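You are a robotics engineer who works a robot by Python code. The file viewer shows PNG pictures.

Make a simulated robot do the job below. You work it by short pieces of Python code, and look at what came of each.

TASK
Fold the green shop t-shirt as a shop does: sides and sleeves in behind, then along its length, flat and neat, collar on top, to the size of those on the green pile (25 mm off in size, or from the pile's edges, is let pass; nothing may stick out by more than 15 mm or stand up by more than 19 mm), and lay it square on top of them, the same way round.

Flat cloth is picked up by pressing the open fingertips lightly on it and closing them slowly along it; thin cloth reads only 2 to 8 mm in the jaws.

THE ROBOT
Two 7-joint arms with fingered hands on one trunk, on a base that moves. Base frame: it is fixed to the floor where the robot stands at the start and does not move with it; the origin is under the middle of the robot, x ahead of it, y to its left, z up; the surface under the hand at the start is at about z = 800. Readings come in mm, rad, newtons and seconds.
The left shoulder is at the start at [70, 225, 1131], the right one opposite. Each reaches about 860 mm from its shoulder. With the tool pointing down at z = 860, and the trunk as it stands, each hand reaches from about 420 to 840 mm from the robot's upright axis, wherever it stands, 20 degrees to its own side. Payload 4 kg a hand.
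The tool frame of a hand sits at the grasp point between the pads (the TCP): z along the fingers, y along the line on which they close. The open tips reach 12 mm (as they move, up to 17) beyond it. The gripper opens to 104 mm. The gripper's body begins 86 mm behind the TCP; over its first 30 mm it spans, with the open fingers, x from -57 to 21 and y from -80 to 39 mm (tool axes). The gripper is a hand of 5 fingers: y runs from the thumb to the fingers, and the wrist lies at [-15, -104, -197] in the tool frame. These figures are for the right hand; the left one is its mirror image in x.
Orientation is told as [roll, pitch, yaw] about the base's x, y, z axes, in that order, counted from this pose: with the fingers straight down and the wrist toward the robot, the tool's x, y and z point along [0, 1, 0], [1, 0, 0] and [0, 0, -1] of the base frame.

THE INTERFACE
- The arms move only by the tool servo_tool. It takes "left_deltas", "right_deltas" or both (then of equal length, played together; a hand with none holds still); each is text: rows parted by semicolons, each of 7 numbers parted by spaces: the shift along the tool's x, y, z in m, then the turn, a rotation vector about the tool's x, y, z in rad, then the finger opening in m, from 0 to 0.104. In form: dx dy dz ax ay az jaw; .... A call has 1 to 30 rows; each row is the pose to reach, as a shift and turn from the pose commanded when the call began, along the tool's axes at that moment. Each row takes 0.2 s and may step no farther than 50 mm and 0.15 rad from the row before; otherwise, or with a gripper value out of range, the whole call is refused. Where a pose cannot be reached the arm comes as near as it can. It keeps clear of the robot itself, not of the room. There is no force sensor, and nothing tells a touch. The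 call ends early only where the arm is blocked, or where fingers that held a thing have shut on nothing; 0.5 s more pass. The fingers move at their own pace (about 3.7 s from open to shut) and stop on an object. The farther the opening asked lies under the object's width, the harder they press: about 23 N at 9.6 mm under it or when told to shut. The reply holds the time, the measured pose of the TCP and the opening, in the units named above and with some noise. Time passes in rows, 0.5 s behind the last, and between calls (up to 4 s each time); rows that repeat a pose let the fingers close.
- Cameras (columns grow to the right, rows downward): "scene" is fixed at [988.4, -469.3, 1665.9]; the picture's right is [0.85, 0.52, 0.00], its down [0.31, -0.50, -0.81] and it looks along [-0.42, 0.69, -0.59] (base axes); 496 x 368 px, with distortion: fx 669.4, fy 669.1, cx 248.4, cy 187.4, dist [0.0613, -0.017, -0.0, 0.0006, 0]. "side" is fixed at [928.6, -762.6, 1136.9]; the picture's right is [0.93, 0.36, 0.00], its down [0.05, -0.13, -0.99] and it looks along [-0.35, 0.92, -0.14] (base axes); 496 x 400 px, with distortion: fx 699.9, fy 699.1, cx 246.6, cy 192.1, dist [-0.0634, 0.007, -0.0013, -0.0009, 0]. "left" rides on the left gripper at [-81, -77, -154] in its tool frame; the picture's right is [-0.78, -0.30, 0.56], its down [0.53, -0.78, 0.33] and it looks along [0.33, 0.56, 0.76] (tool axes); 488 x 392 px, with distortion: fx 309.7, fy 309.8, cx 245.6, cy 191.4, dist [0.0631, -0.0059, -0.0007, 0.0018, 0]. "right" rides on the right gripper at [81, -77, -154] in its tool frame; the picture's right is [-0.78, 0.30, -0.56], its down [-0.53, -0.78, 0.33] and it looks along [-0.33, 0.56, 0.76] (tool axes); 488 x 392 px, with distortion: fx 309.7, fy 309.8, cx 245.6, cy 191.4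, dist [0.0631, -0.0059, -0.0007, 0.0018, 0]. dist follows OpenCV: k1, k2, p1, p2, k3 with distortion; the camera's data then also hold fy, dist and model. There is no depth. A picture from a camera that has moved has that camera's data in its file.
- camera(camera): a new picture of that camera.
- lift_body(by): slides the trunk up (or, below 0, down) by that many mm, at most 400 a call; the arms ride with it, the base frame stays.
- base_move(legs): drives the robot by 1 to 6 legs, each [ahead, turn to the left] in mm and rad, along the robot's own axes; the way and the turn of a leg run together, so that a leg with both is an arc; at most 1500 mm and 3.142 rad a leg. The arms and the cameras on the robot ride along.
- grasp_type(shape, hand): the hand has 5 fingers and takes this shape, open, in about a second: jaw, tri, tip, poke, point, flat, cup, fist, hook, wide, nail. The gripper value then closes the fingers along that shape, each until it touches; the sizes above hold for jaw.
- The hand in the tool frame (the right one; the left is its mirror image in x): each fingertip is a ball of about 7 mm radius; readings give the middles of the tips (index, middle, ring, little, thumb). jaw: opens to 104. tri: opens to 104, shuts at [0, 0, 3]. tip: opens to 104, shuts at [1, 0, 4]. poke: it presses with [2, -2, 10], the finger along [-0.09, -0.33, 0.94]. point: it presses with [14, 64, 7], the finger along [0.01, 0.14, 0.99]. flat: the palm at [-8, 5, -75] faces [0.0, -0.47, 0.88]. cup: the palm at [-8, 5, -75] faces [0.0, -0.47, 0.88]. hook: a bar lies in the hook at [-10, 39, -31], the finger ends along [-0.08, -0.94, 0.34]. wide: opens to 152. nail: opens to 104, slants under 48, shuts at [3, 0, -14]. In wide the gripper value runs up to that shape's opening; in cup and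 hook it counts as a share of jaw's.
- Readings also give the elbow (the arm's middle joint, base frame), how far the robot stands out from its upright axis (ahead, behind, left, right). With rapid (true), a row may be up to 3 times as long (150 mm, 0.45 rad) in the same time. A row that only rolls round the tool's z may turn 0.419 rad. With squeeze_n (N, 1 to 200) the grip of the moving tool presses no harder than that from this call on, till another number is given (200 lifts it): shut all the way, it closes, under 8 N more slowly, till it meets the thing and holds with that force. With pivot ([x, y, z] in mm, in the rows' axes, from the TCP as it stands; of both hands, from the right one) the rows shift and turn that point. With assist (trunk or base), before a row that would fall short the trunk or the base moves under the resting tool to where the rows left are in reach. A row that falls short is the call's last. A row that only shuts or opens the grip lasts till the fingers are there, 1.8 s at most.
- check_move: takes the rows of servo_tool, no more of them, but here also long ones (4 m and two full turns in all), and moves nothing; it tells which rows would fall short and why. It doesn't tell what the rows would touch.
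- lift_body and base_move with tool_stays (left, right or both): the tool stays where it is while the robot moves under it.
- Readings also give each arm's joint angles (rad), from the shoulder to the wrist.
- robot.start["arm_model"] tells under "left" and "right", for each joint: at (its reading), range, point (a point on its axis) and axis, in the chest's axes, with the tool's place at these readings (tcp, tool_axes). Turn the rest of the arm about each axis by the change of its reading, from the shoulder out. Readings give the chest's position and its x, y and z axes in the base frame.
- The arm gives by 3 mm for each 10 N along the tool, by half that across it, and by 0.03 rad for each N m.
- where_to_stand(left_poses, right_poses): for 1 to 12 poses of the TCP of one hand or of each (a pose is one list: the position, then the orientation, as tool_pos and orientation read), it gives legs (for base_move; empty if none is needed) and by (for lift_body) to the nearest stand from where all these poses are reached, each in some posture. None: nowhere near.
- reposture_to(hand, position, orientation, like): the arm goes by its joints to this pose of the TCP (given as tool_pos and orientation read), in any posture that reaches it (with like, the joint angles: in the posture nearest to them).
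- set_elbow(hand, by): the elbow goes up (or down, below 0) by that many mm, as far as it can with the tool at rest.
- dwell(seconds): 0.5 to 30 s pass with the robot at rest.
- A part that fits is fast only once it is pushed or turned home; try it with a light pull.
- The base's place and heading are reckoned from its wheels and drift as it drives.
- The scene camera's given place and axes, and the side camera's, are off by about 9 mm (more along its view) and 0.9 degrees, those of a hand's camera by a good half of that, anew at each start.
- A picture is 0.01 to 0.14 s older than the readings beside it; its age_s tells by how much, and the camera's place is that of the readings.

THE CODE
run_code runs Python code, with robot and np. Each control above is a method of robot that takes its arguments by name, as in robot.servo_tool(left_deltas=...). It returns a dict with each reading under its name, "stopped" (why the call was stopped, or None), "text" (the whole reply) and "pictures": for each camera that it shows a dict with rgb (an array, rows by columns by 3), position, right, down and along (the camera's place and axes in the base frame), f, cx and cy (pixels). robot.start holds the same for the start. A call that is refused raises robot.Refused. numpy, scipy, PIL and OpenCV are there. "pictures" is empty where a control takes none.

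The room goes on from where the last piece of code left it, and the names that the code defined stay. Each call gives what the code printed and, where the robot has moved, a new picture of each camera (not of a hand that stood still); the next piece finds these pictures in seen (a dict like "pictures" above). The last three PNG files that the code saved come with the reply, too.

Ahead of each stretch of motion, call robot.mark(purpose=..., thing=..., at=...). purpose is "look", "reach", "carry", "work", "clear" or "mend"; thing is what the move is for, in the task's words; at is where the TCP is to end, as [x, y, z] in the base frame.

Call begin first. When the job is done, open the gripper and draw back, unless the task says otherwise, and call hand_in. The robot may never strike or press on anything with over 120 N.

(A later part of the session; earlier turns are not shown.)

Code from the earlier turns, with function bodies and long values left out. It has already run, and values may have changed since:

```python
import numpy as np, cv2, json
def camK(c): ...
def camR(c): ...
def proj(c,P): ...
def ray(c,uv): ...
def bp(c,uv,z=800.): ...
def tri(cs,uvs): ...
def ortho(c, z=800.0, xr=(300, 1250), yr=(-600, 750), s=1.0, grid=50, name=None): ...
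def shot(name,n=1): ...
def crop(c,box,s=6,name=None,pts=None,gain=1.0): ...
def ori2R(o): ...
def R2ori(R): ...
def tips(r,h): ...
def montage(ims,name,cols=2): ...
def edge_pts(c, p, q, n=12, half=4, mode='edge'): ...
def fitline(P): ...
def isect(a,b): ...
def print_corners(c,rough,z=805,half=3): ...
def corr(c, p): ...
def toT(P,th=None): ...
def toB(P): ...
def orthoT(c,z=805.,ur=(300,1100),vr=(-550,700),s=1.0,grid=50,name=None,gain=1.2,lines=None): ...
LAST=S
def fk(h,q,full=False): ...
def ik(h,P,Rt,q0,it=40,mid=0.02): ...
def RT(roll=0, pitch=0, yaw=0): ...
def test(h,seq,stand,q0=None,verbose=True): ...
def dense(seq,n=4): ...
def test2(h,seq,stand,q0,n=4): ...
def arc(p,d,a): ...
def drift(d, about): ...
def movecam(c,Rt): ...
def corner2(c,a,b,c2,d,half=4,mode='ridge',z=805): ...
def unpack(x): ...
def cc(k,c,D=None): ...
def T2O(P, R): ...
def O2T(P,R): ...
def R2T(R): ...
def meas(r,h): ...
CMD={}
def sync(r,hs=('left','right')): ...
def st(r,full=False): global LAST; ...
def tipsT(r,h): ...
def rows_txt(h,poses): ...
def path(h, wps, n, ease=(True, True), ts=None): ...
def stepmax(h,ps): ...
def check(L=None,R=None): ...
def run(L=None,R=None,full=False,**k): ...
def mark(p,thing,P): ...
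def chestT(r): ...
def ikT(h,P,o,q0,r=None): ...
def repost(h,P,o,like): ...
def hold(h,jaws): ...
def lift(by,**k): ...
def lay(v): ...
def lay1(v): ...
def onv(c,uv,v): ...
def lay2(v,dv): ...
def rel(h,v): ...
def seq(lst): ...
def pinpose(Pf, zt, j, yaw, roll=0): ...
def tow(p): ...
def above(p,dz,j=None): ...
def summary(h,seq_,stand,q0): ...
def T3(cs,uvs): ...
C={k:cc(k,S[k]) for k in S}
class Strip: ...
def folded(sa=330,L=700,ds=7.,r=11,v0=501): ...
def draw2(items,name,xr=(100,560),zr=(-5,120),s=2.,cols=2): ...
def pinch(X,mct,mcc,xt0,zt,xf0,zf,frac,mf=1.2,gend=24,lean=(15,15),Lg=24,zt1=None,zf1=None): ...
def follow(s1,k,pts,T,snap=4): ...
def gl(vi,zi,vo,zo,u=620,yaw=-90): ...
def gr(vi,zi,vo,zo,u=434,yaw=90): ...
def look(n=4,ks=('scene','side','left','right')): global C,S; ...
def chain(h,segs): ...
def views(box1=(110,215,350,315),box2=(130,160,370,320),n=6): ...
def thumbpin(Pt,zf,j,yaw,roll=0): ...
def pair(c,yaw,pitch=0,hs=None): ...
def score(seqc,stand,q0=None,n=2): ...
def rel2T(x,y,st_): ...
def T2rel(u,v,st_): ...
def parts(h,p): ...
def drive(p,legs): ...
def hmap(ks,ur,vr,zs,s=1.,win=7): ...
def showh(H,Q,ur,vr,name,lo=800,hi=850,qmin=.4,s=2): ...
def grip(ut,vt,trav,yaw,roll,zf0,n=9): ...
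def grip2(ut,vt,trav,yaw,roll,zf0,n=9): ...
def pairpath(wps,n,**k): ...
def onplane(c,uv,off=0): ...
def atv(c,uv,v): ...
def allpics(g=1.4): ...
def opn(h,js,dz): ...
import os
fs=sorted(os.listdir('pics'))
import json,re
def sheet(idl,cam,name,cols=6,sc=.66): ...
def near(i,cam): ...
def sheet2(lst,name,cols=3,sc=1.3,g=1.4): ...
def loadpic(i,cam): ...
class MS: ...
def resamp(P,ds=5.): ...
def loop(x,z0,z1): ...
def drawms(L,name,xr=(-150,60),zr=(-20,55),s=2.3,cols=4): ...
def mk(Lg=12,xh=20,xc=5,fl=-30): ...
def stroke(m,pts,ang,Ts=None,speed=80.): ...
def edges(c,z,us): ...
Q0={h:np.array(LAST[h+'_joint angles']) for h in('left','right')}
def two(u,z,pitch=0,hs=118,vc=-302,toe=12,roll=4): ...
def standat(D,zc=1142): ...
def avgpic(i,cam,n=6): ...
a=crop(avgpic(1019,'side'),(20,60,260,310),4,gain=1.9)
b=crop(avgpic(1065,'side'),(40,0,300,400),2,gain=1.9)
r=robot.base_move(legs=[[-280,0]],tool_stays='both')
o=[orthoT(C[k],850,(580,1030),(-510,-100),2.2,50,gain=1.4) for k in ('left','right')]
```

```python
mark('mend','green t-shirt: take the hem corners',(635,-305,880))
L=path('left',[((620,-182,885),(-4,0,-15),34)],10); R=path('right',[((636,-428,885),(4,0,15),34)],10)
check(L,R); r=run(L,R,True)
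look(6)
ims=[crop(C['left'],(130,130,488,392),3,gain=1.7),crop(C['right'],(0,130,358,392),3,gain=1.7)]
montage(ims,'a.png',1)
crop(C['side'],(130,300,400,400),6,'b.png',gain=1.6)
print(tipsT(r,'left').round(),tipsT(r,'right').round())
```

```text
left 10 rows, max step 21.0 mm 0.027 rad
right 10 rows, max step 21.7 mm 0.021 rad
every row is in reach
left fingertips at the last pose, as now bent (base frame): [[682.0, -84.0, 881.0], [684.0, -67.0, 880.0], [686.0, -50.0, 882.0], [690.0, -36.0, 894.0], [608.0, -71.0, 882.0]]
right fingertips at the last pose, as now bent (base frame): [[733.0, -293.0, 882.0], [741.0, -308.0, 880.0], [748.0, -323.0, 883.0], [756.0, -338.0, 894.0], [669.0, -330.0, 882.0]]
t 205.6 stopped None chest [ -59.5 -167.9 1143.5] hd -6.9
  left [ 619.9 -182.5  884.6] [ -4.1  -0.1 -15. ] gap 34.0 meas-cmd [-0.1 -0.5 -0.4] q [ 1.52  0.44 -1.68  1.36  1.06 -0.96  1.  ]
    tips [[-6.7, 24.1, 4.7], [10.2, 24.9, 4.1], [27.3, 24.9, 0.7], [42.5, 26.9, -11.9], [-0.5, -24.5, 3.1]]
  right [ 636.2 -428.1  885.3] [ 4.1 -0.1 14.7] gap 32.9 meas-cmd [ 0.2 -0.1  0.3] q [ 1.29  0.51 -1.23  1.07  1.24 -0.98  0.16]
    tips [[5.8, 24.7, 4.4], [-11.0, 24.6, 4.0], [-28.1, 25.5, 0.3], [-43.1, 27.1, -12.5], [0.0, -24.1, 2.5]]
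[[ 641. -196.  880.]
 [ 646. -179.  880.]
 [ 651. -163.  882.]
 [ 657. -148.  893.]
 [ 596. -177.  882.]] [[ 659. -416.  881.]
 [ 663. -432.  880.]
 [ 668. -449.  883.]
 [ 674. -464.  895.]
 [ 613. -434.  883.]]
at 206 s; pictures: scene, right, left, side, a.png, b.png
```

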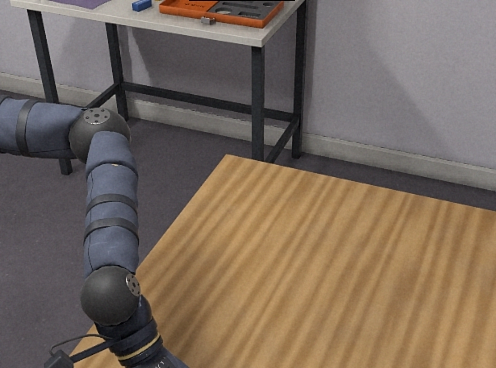

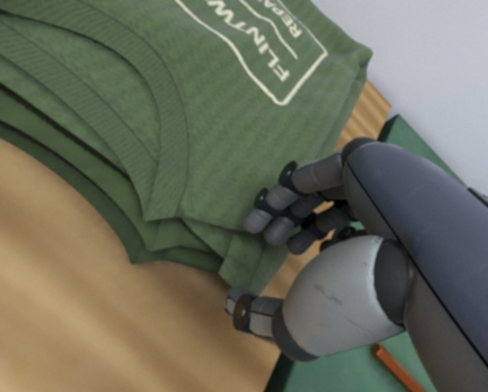

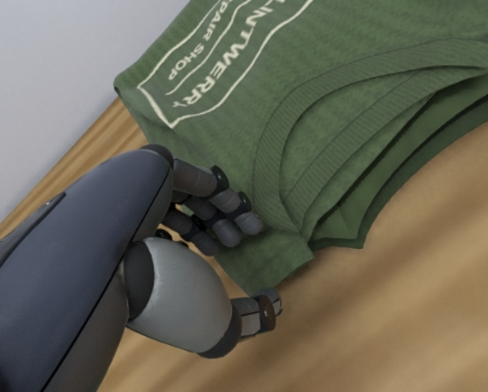

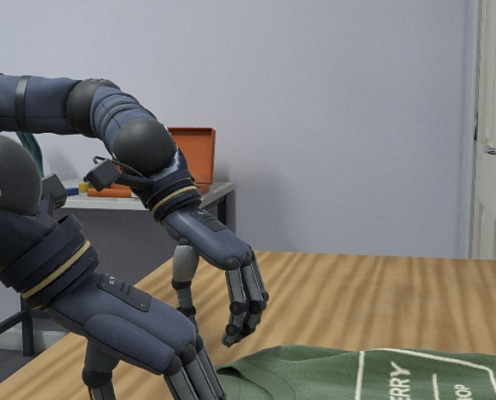

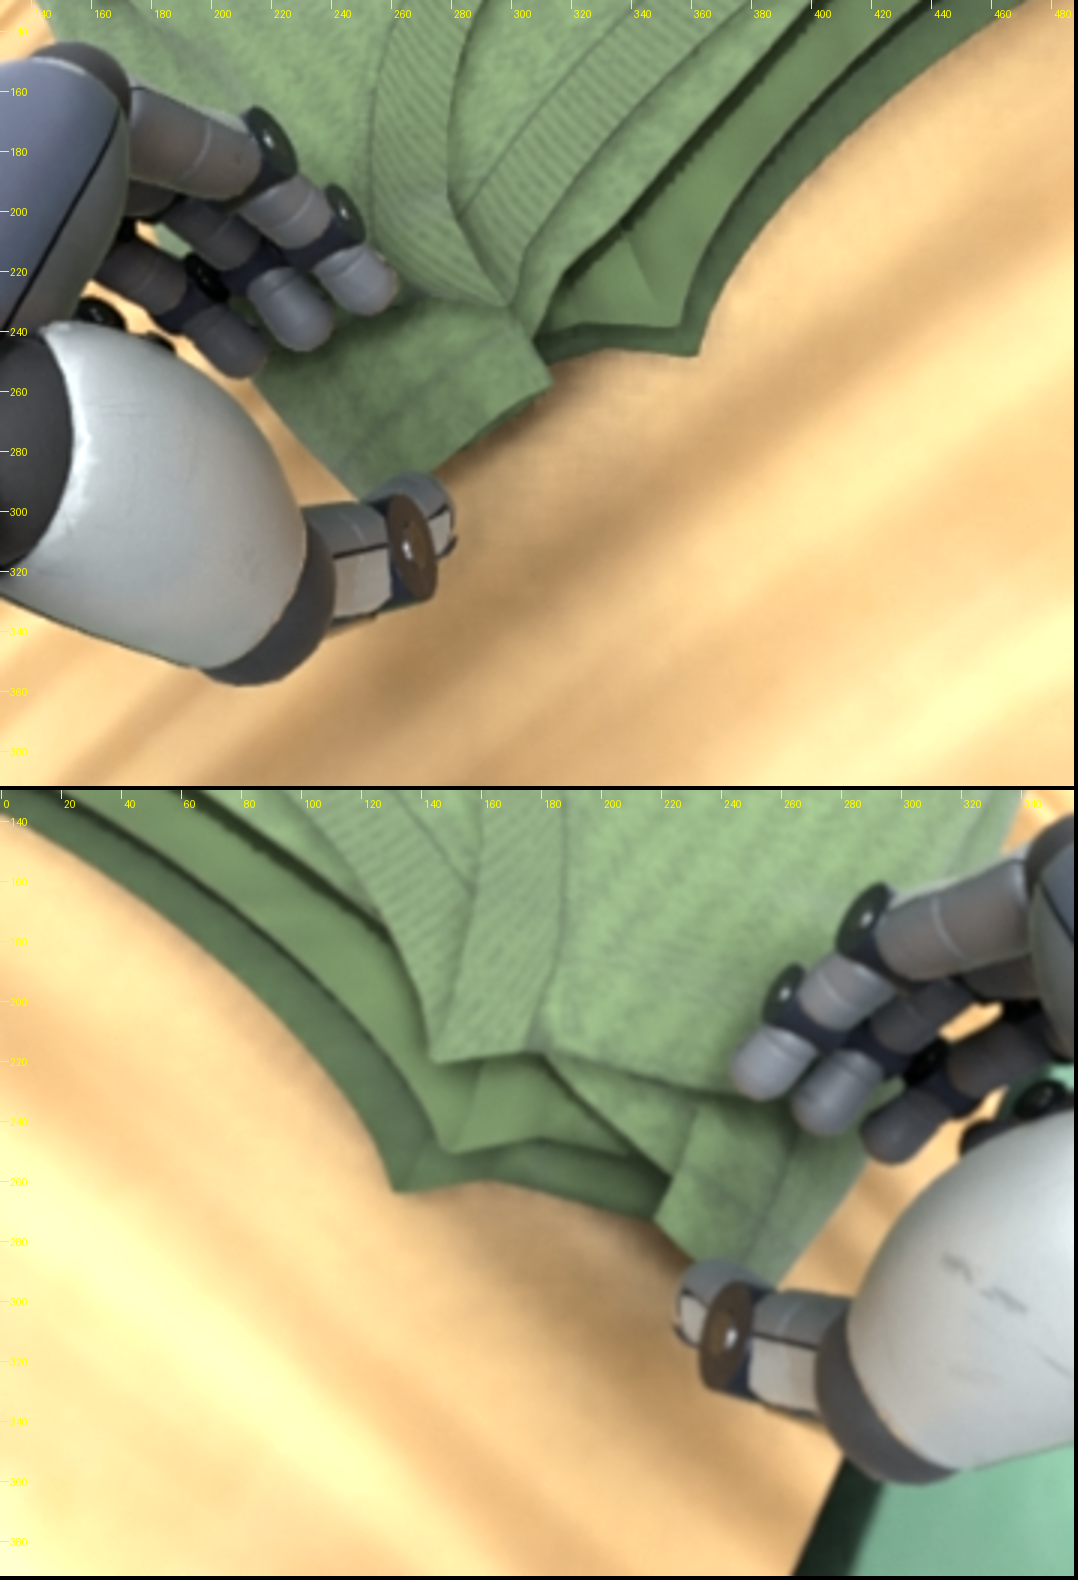

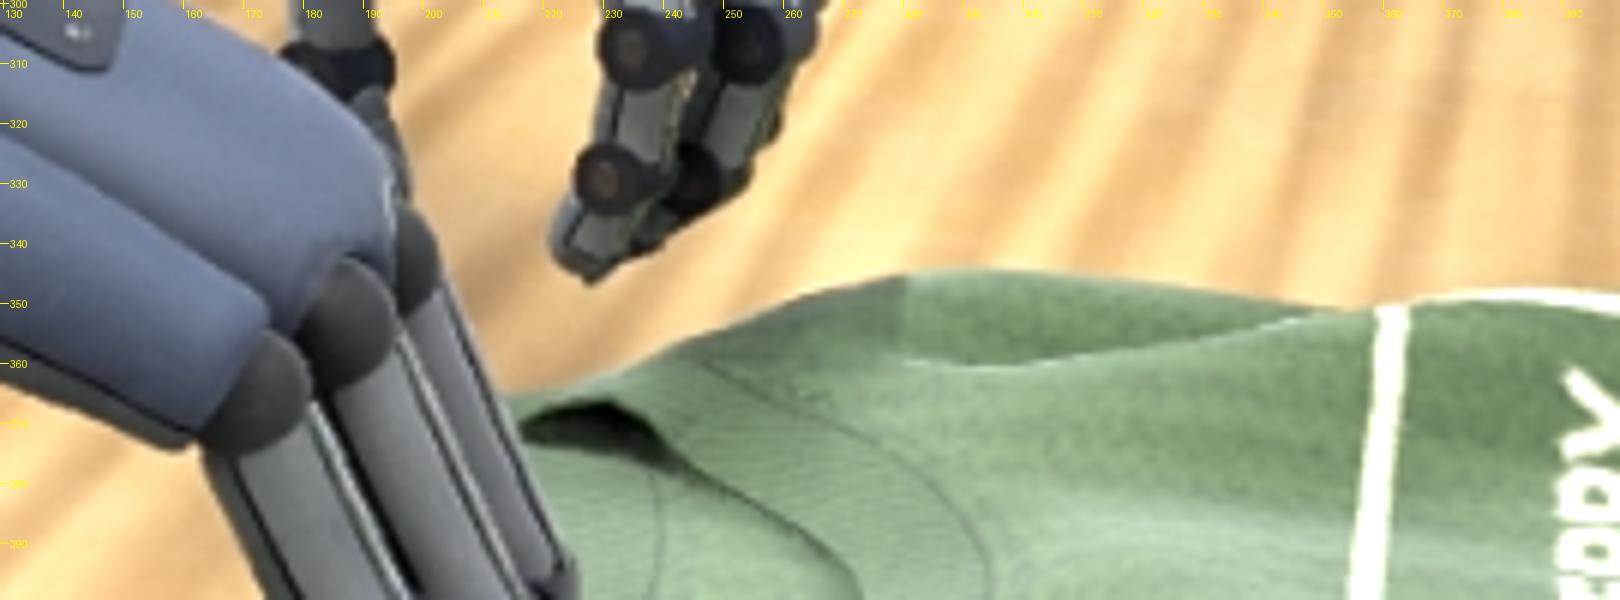

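```python
fs=sorted(os.listdir('pics'))
def lastpose(cam,back=1):
    l=sorted([int(f.split('_')[0]) for f in os.listdir('pics') if f.endswith(cam+'.png')])[::-1]; prev=None; n=-1
    for i in l:
        p=np.array(json.load(open('pics/%03d_%s.json'%(i,cam)))['position'])
        if prev is None or np.linalg.norm(p-prev)>3: n+=1; prev=p
        if n==back: return cc(cam,avgpic(i,cam))
PL,PR=lastpose('left'),lastpose('right'); print(toT(PL['position']),toT(PR['position']))
def TT(nm,cs,uvs): P,e=tri(cs,uvs); print(nm,toT(P).round(1),[x.tolist() for x in e])
montage([crop(PL,(240,220,380,300),6,gain=1.7),crop(PR,(130,220,270,300),6,gain=1.7),crop(C['left'],(240,210,380,300),6,gain=1.7),crop(C['right'],(120,200,280,300),6,gain=1.7)],'a.png',2)
```

```text
[ 545.959 -263.451 1200.184] [ 547.692 -328.994 1191.388]
at 206 s; pictures: a.png
```

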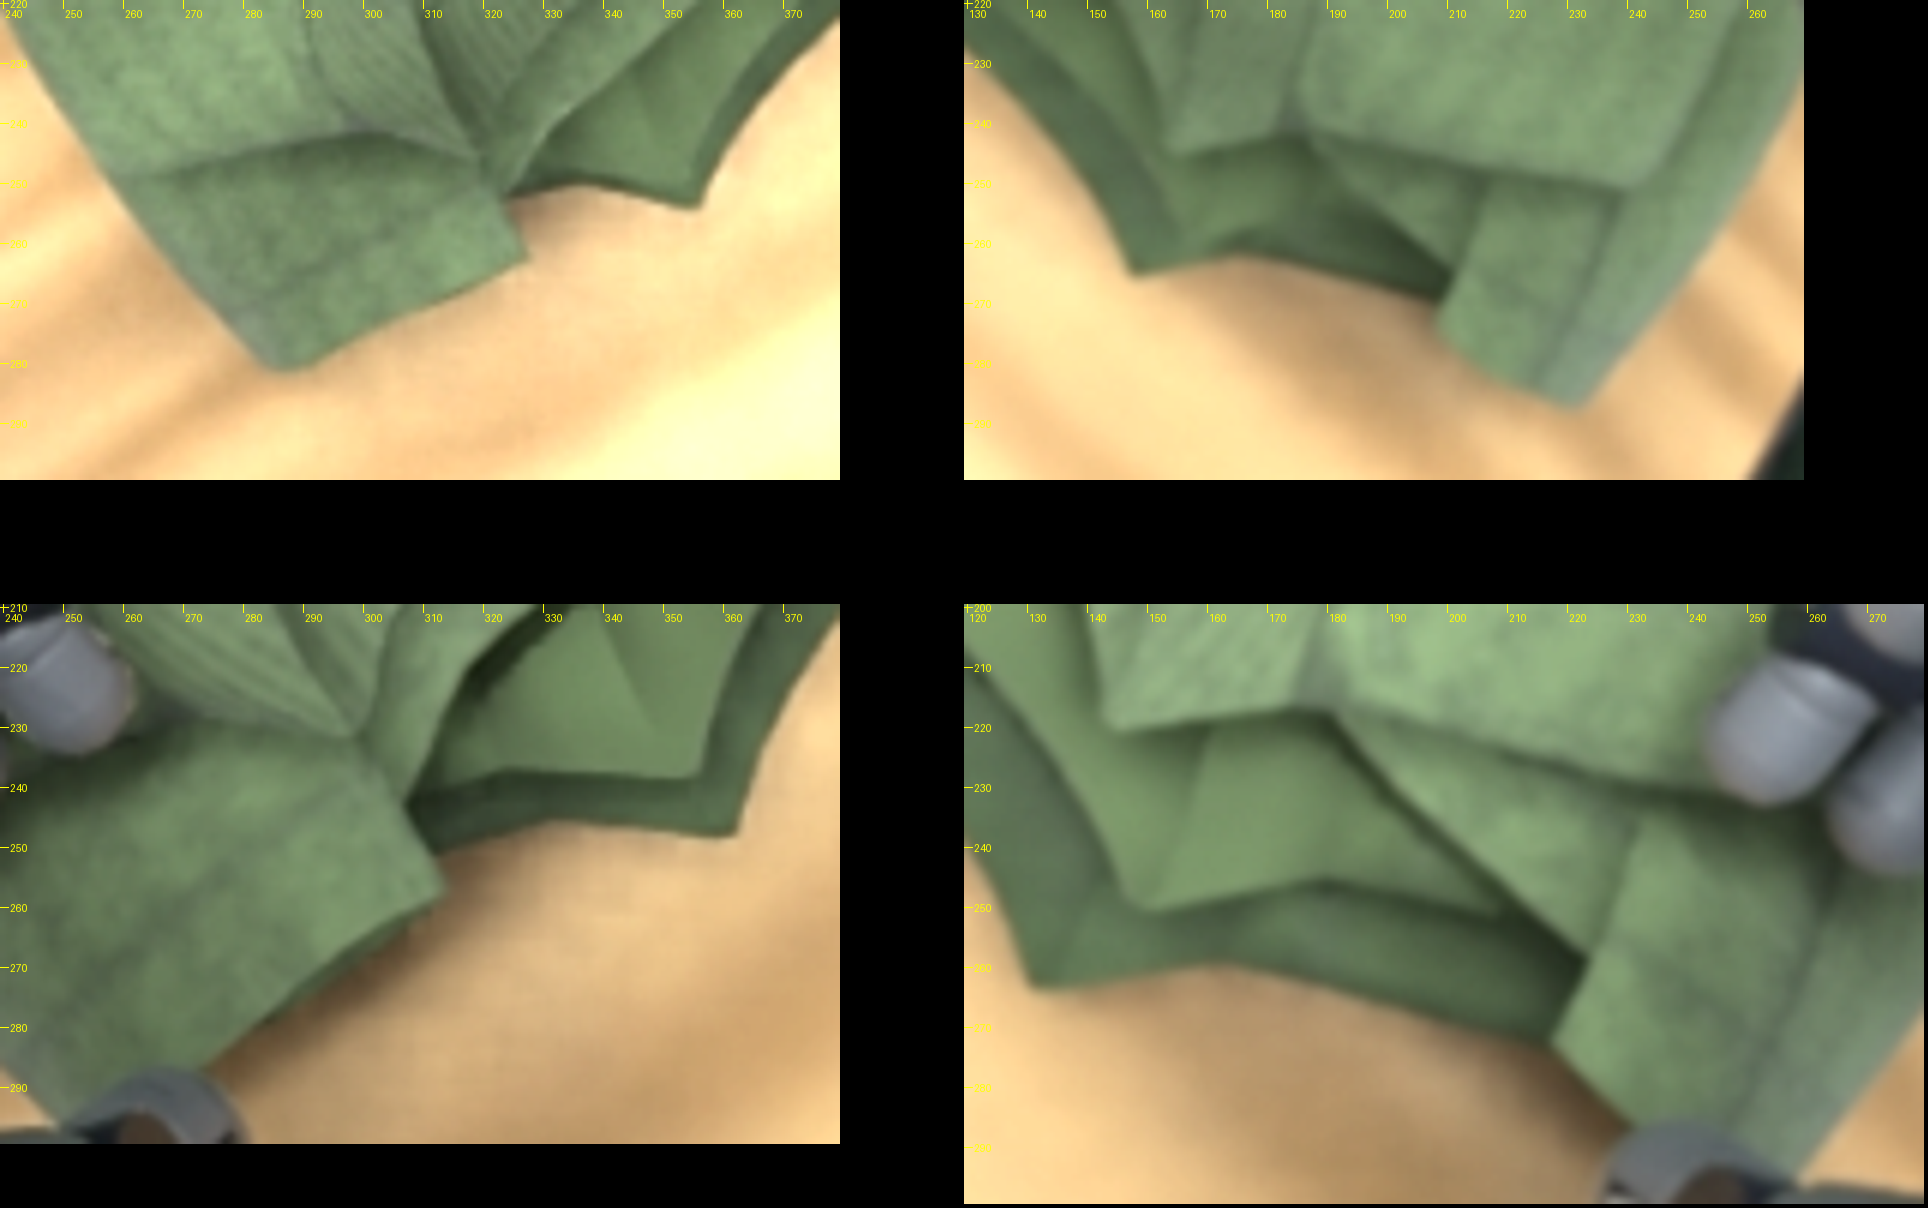

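```python
TT('L flap corner',[PL,C['left']],[(327.5,262.5),(313.5,257)])
TT('L neck',[PL,C['left']],[(319.5,247),(299,231.5)])
TT('pile2 L neck',[PL,C['left']],[(356,254.5),(362,248)])
TT('R flap corner',[PR,C['right']],[(208.3,274.5),(217.5,272.5)])
TT('R neck',[PR,C['right']],[(164,245.5),(143.5,220.5)])
TT('R hem/flap cross',[PR,C['right']],[(210.5,263.5),(223.5,258.5)])
TT('R flap/shoulder cross',[PR,C['right']],[(217,248),(232.5,231)])
TT('pile2 R neck',[PR,C['right']],[(157.5,265.5),(130.5,263.5)])
TT('pile1 R neck',[PR,C['right']],[(165,262),(149.5,250.5)])
TT('R seam stitch',[PR,C['right']],[(229,274),(253,271)])
montage([orthoT(C[k],840,(590,720),(-490,-120),5,10,gain=1.7) for k in('left','right')],'a.png',1)
```

```text
L flap corner [ 611.8 -207.5  844. ] [[-0.1, 0.0], [0.2, -0.1]]
L neck [ 628.4 -211.8  852.8] [[0.2, -0.1], [-0.3, 0.2]]
pile2 L neck [ 609.  -234.7  801. ] [[0.1, -0.0], [-0.1, 0.0]]
R flap corner [ 632.1 -425.9  846.5] [[-0.3, -0.2], [0.6, 0.3]]
R neck [ 626.4 -366.9  842.6] [[-0.1, 0.0], [0.2, -0.0]]
R hem/flap cross [ 645.2 -423.8  840.1] [[0.8, 0.5], [-1.3, -0.8]]
R flap/shoulder cross [ 661.4 -416.   849.2] [[0.2, 0.1], [-0.3, -0.2]]
pile2 R neck [ 612.8 -380.7  800.9] [[-0.2, 0.0], [0.4, -0.1]]
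pile1 R neck [ 616.  -381.6  835.3] [[1.4, 0.0], [-2.5, -0.1]]
R seam stitch [ 644.7 -442.3  857.8] [[-0.3, -0.3], [0.5, 0.4]]
at 206 s; pictures: a.png
```

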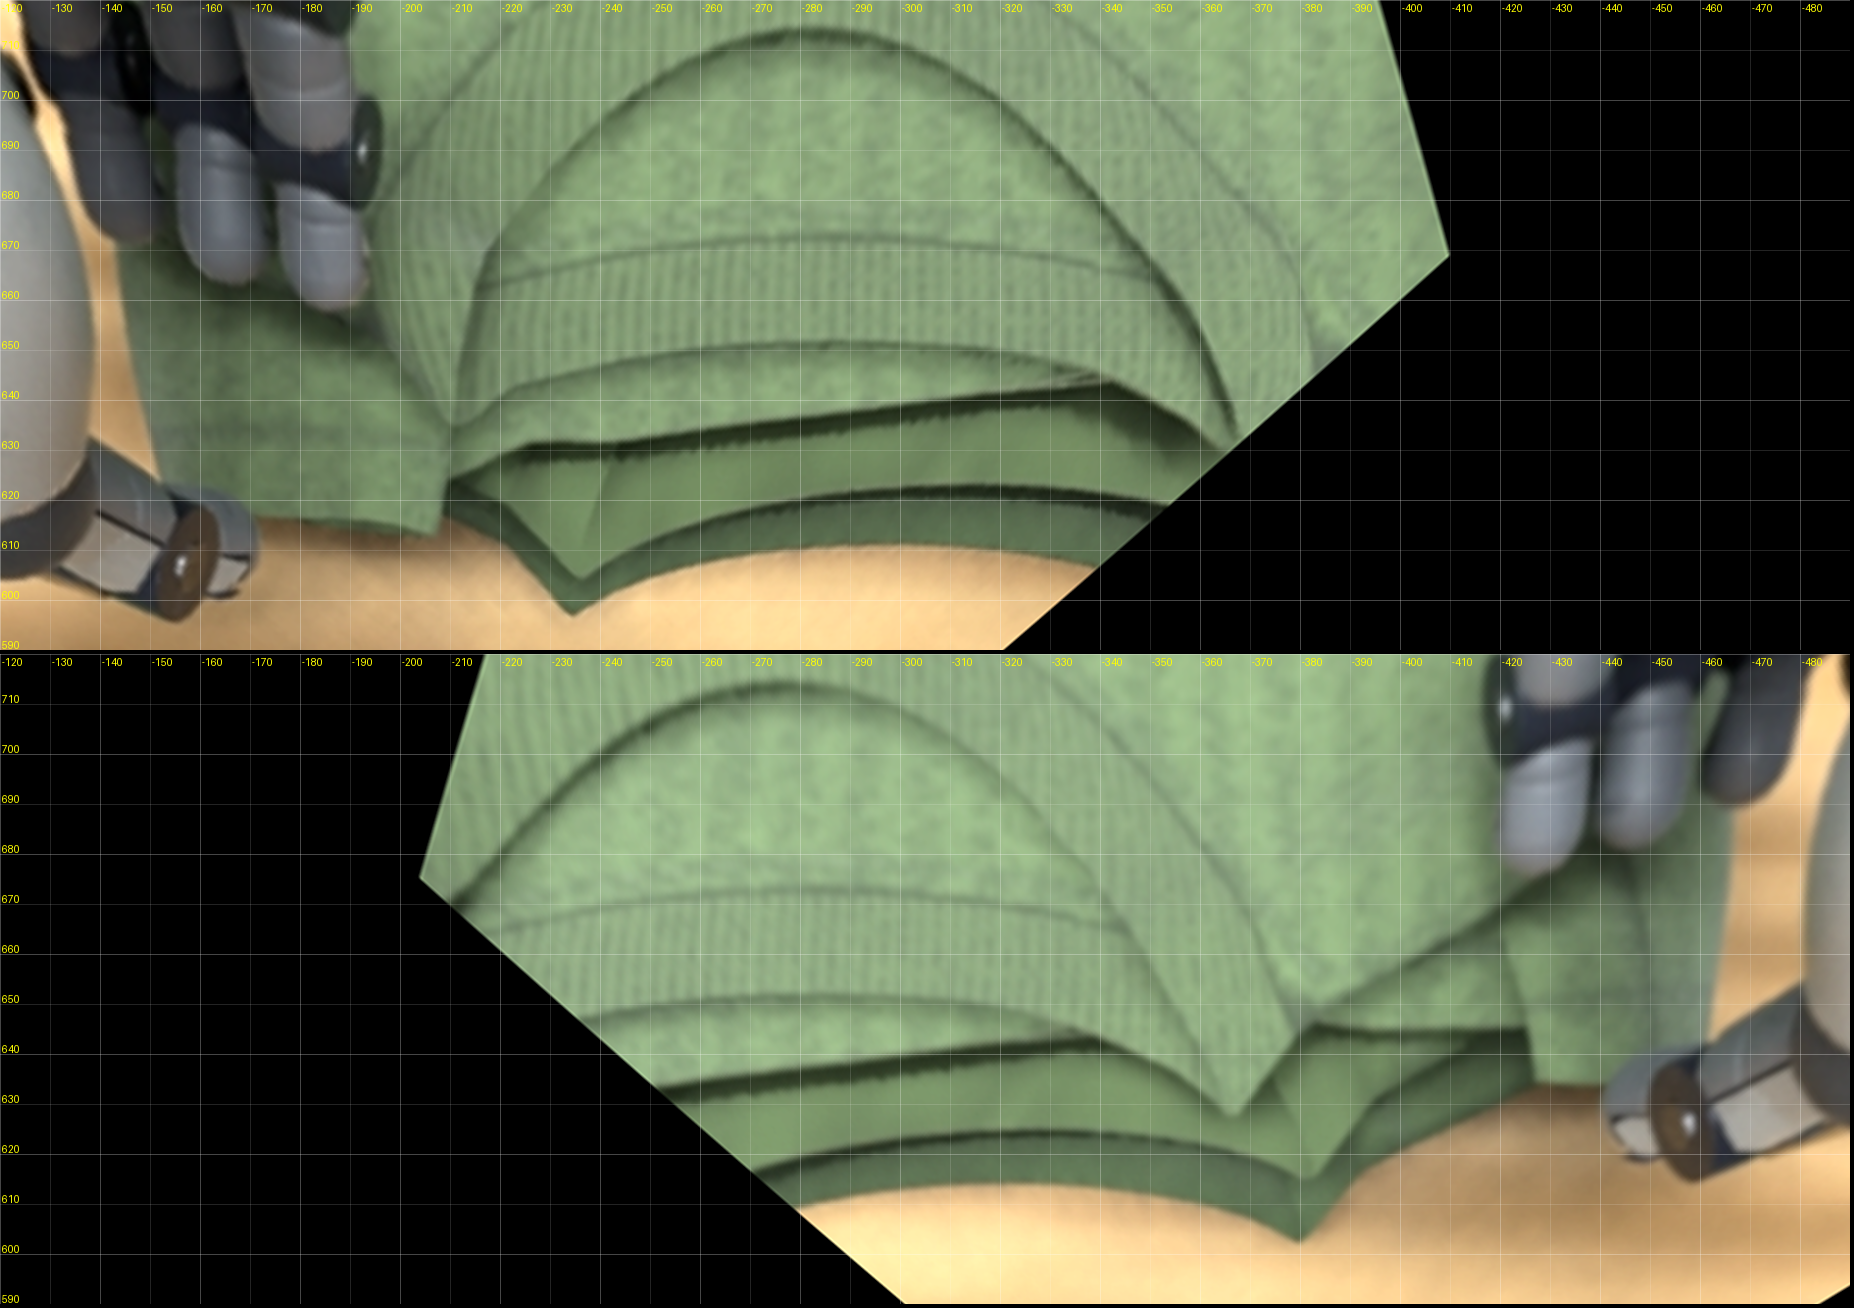

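```python
def fp(Pf,o,j):   # pose with the fingertips' middle at Pf
    R=RT(*o); return (np.array(Pf,float)-R@[0,j/2+7.5,4.2],R,float(j))
def tp(Pt,o,j):   # pose with the thumb tip at Pt
    R=RT(*o); return (np.array(Pt,float)-R@[0,-j/2-7.5,2.8],R,float(j))
PF={'left':((640,-189,848),(-4,7,-15)),'right':((655,-428,848),(4,7,15))}
seqs={}
for h in PF:
    Pf,o=PF[h]; p=fp(Pf,o,34)
    s=path(h,[(p[0],o,34)],5)+[fp(Pf,o,j) for j in (29,24,19,14,9,4)]
    q=fp(Pf,o,4); s+=[(q[0],q[1],0.)]*2
    seqs[h]=s
check(seqs['left'],seqs['right']); r=run(seqs['left'],seqs['right'],True,squeeze_n=14)
look(4)
montage([crop(C['left'],(130,130,488,392),3,gain=1.7),crop(C['right'],(0,130,358,392),3,gain=1.7)],'a.png',1)
```

```text
left 13 rows, max step 12.0 mm 0.041 rad
right 13 rows, max step 12.3 mm 0.041 rad
every row is in reach
left fingertips at the last pose, as now bent (base frame): [[681.0, -85.0, 850.0], [683.0, -68.0, 849.0], [685.0, -52.0, 851.0], [687.0, -37.0, 863.0], [634.0, -75.0, 845.0]]
right fingertips at the last pose, as now bent (base frame): [[732.0, -299.0, 851.0], [740.0, -314.0, 850.0], [747.0, -329.0, 852.0], [754.0, -344.0, 863.0], [691.0, -325.0, 845.0]]
t 209.0 stopped None chest [ -60.2 -167.9 1142.1] hd -6.9
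  left [ 630.4 -186.3  852.7] [ -4.1   7.  -15. ] gap 4.1 meas-cmd [-0.1 -0.2  1.7] q [ 1.45  0.45 -1.72  1.38  0.83 -0.85  1.16]
    tips [[-6.2, 9.4, 4.2], [10.9, 7.2, 1.9], [27.4, 3.8, -0.3], [43.1, 6.1, -12.2], [-0.5, -4.7, 1.9]]
  right [ 645.3 -430.8  852.1] [ 3.9  7.  14.7] gap 6.3 meas-cmd [-0.2  0.   1.1] q [ 1.2   0.54 -1.21  1.1   1.17 -0.8   0.16]
    tips [[6.1, 5.2, 2.7], [-10.8, 9.1, 2.9], [-26.7, 3.9, 0.8], [-43.1, 6.4, -12.2], [0.0, -2.9, 0.4]]
at 209 s; pictures: scene, right, left, side, a.png
```

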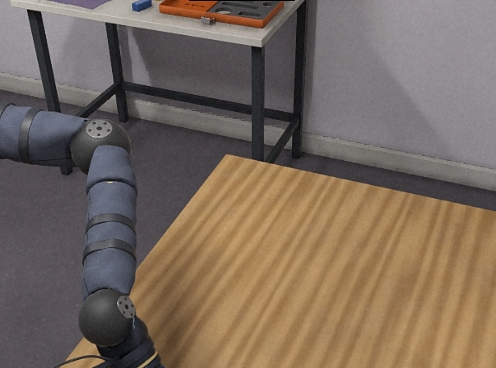

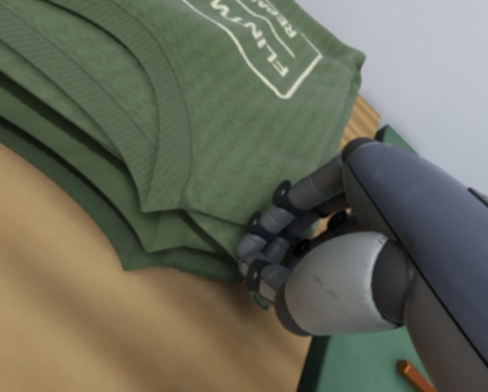

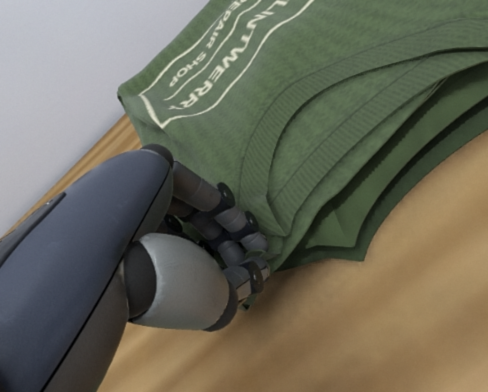

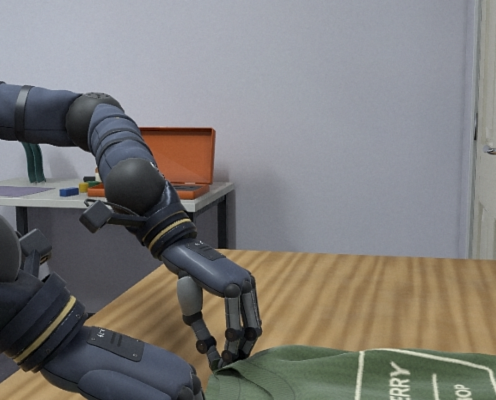

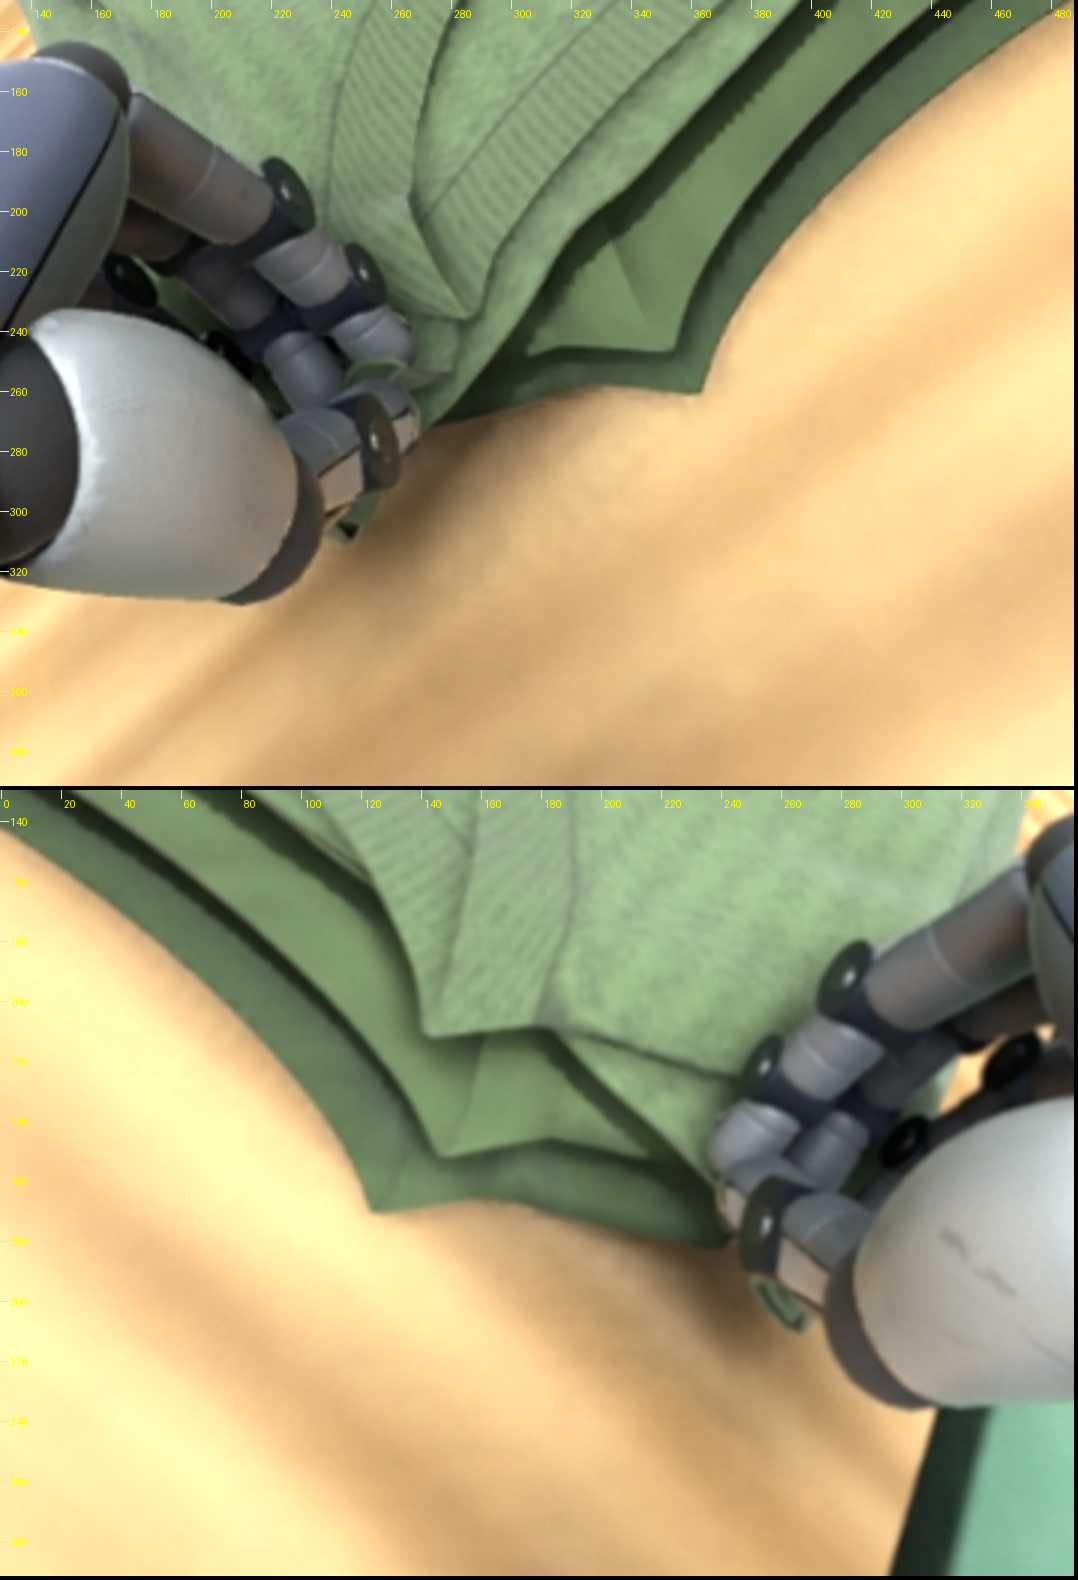

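```python
mark('mend','green t-shirt: draw it forward to open it',(340,-300,820))
L=path('left',[(CMD['left'][0]+[-4,-1,9],(-4,7,-15),0),(CMD['left'][0]+[-22,-8,12],(-4,7,-15),0)],4,ease=(True,False))
R=path('right',[(CMD['right'][0]+[-4,1,9],(4,7,15),0),(CMD['right'][0]+[-22,10,12],(4,7,15),0)],4,ease=(True,False))
r=run(L,R,True)
look(4)
montage([crop(C['left'],(130,60,488,392),3,gain=1.7),crop(C['right'],(0,60,358,392),3,gain=1.7)],'a.png',1)
```

```text
t 210.3 stopped None chest [ -59.6 -168.  1141.9] hd -6.9
  left [ 608.8 -193.6  863.5] [ -4.    6.9 -15. ] gap 2.2 meas-cmd [0.3 0.5 0.5] q [ 1.46  0.47 -1.71  1.48  0.8  -0.92  1.22]
    tips [[-6.2, 9.4, 4.2], [10.9, 7.2, 1.9], [26.9, 3.1, -0.2], [42.7, 5.3, -12.6], [0.0, -3.8, 0.8]]
  right [ 623.5 -421.5  863.3] [ 3.9  6.9 14.7] gap 5.9 meas-cmd [ 0.  -0.6  0.3] q [ 1.2   0.61 -1.23  1.26  1.12 -0.83  0.28]
    tips [[6.1, 5.7, 3.5], [-10.8, 9.1, 2.9], [-26.7, 3.9, 0.8], [-43.1, 6.4, -12.2], [0.0, -2.9, 0.4]]
at 210 s; pictures: scene, right, left, side, a.png
```

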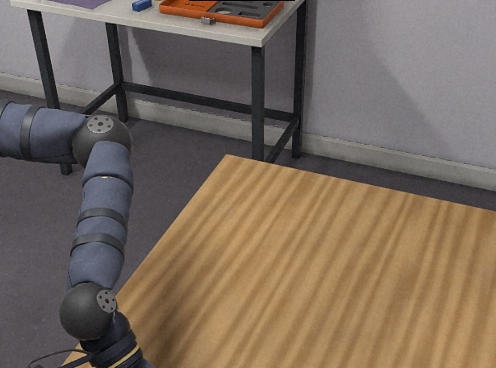

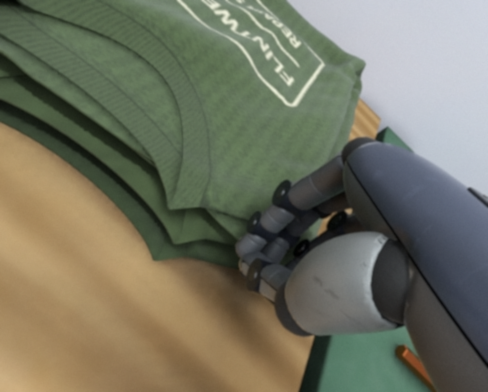

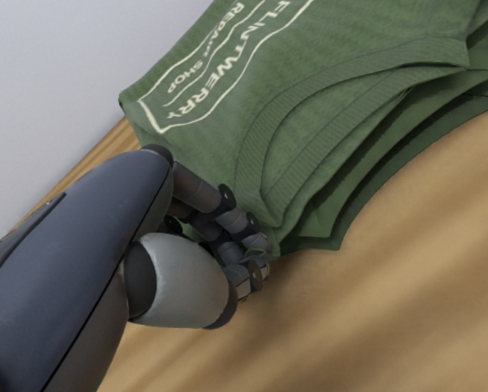

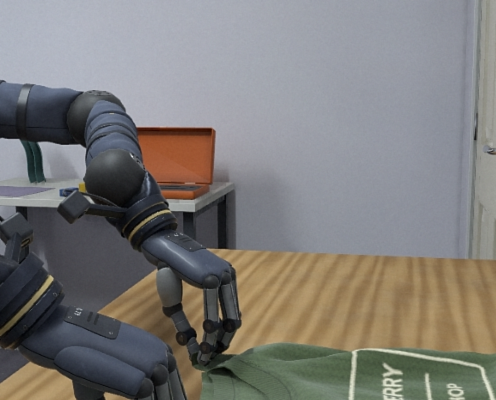

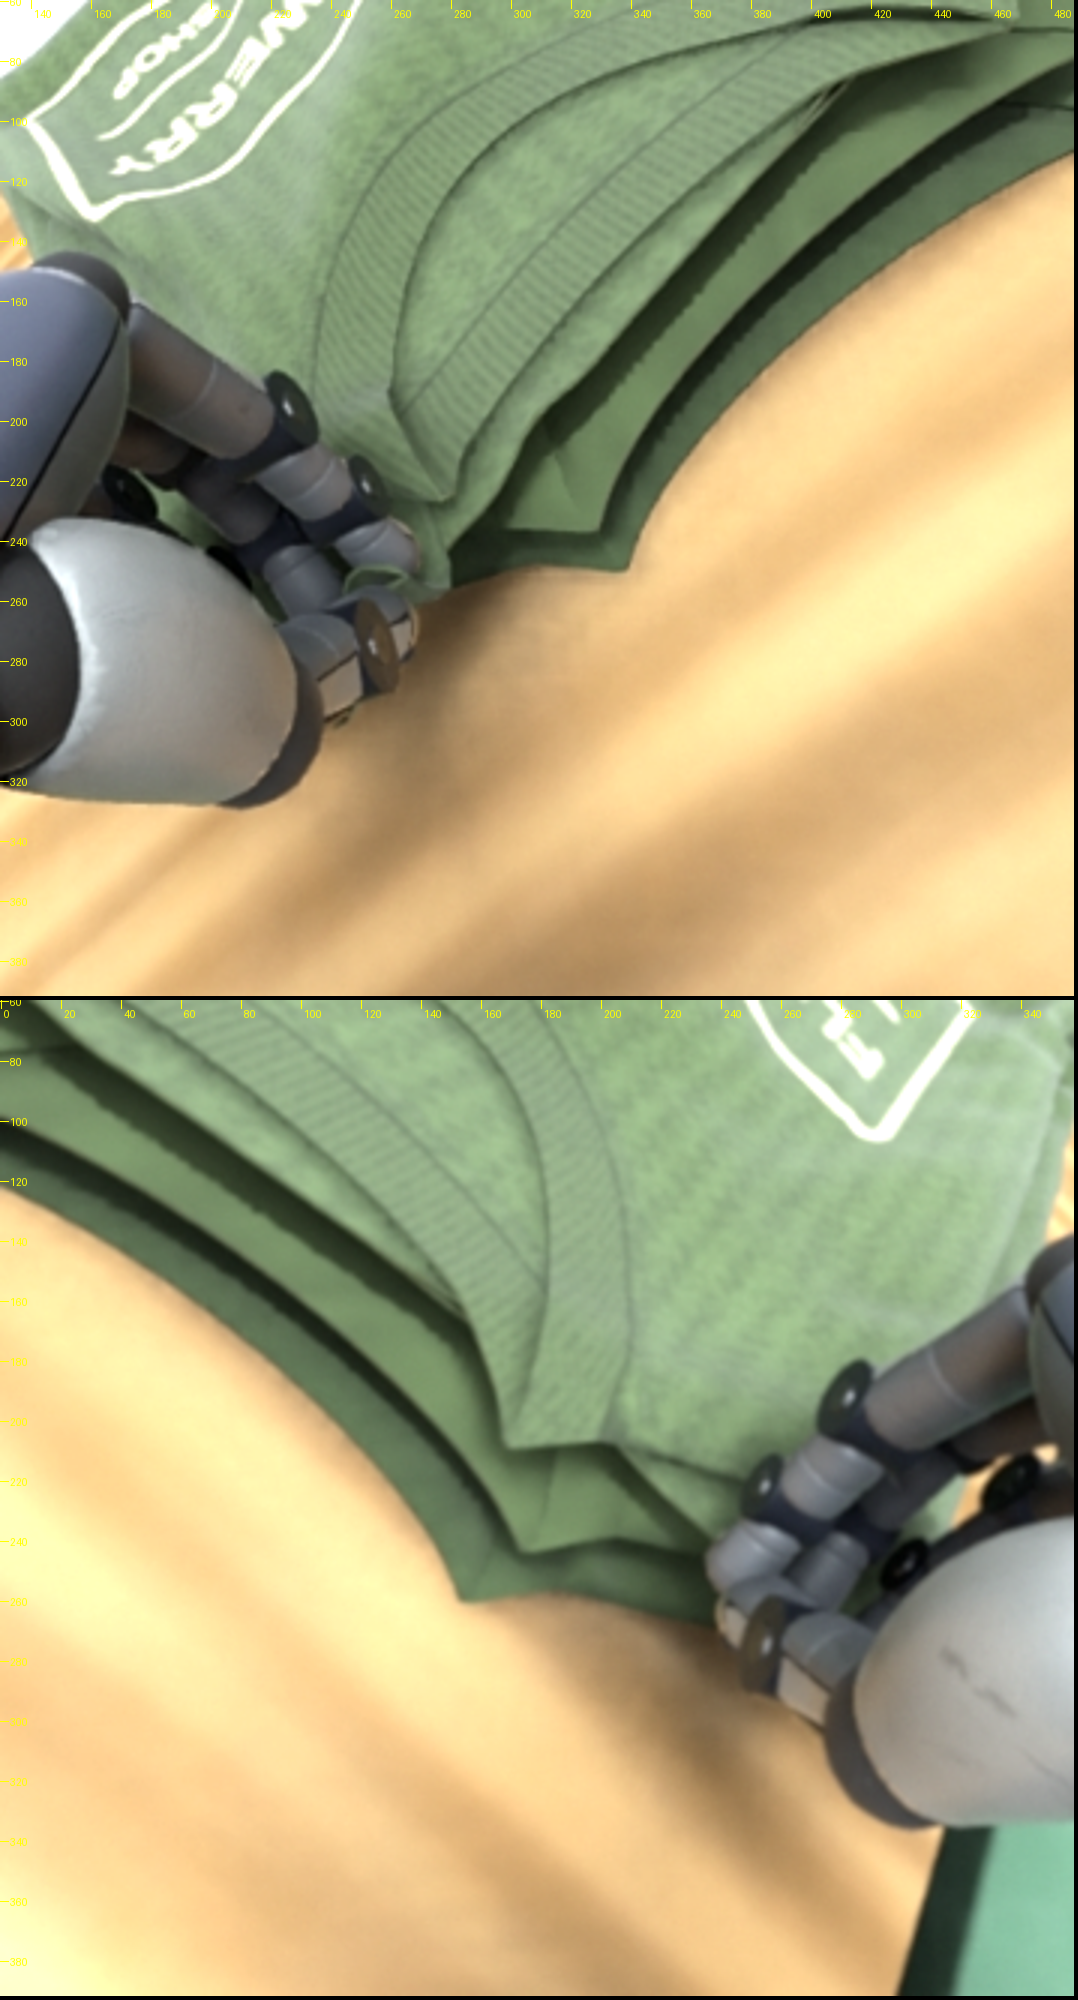

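```python
montage([orthoT(C[k],843,(570,720),(-490,-120),5,10,gain=1.7) for k in('left','right')],'a.png',1)
P1R=lastpose('right',1)
montage([crop(P1R,(200,190,340,330),7,gain=2.0),crop(C['right'],(200,190,340,330),7,gain=2.0)],'b.png',2)
```

```text
at 210 s; pictures: a.png, b.png
```

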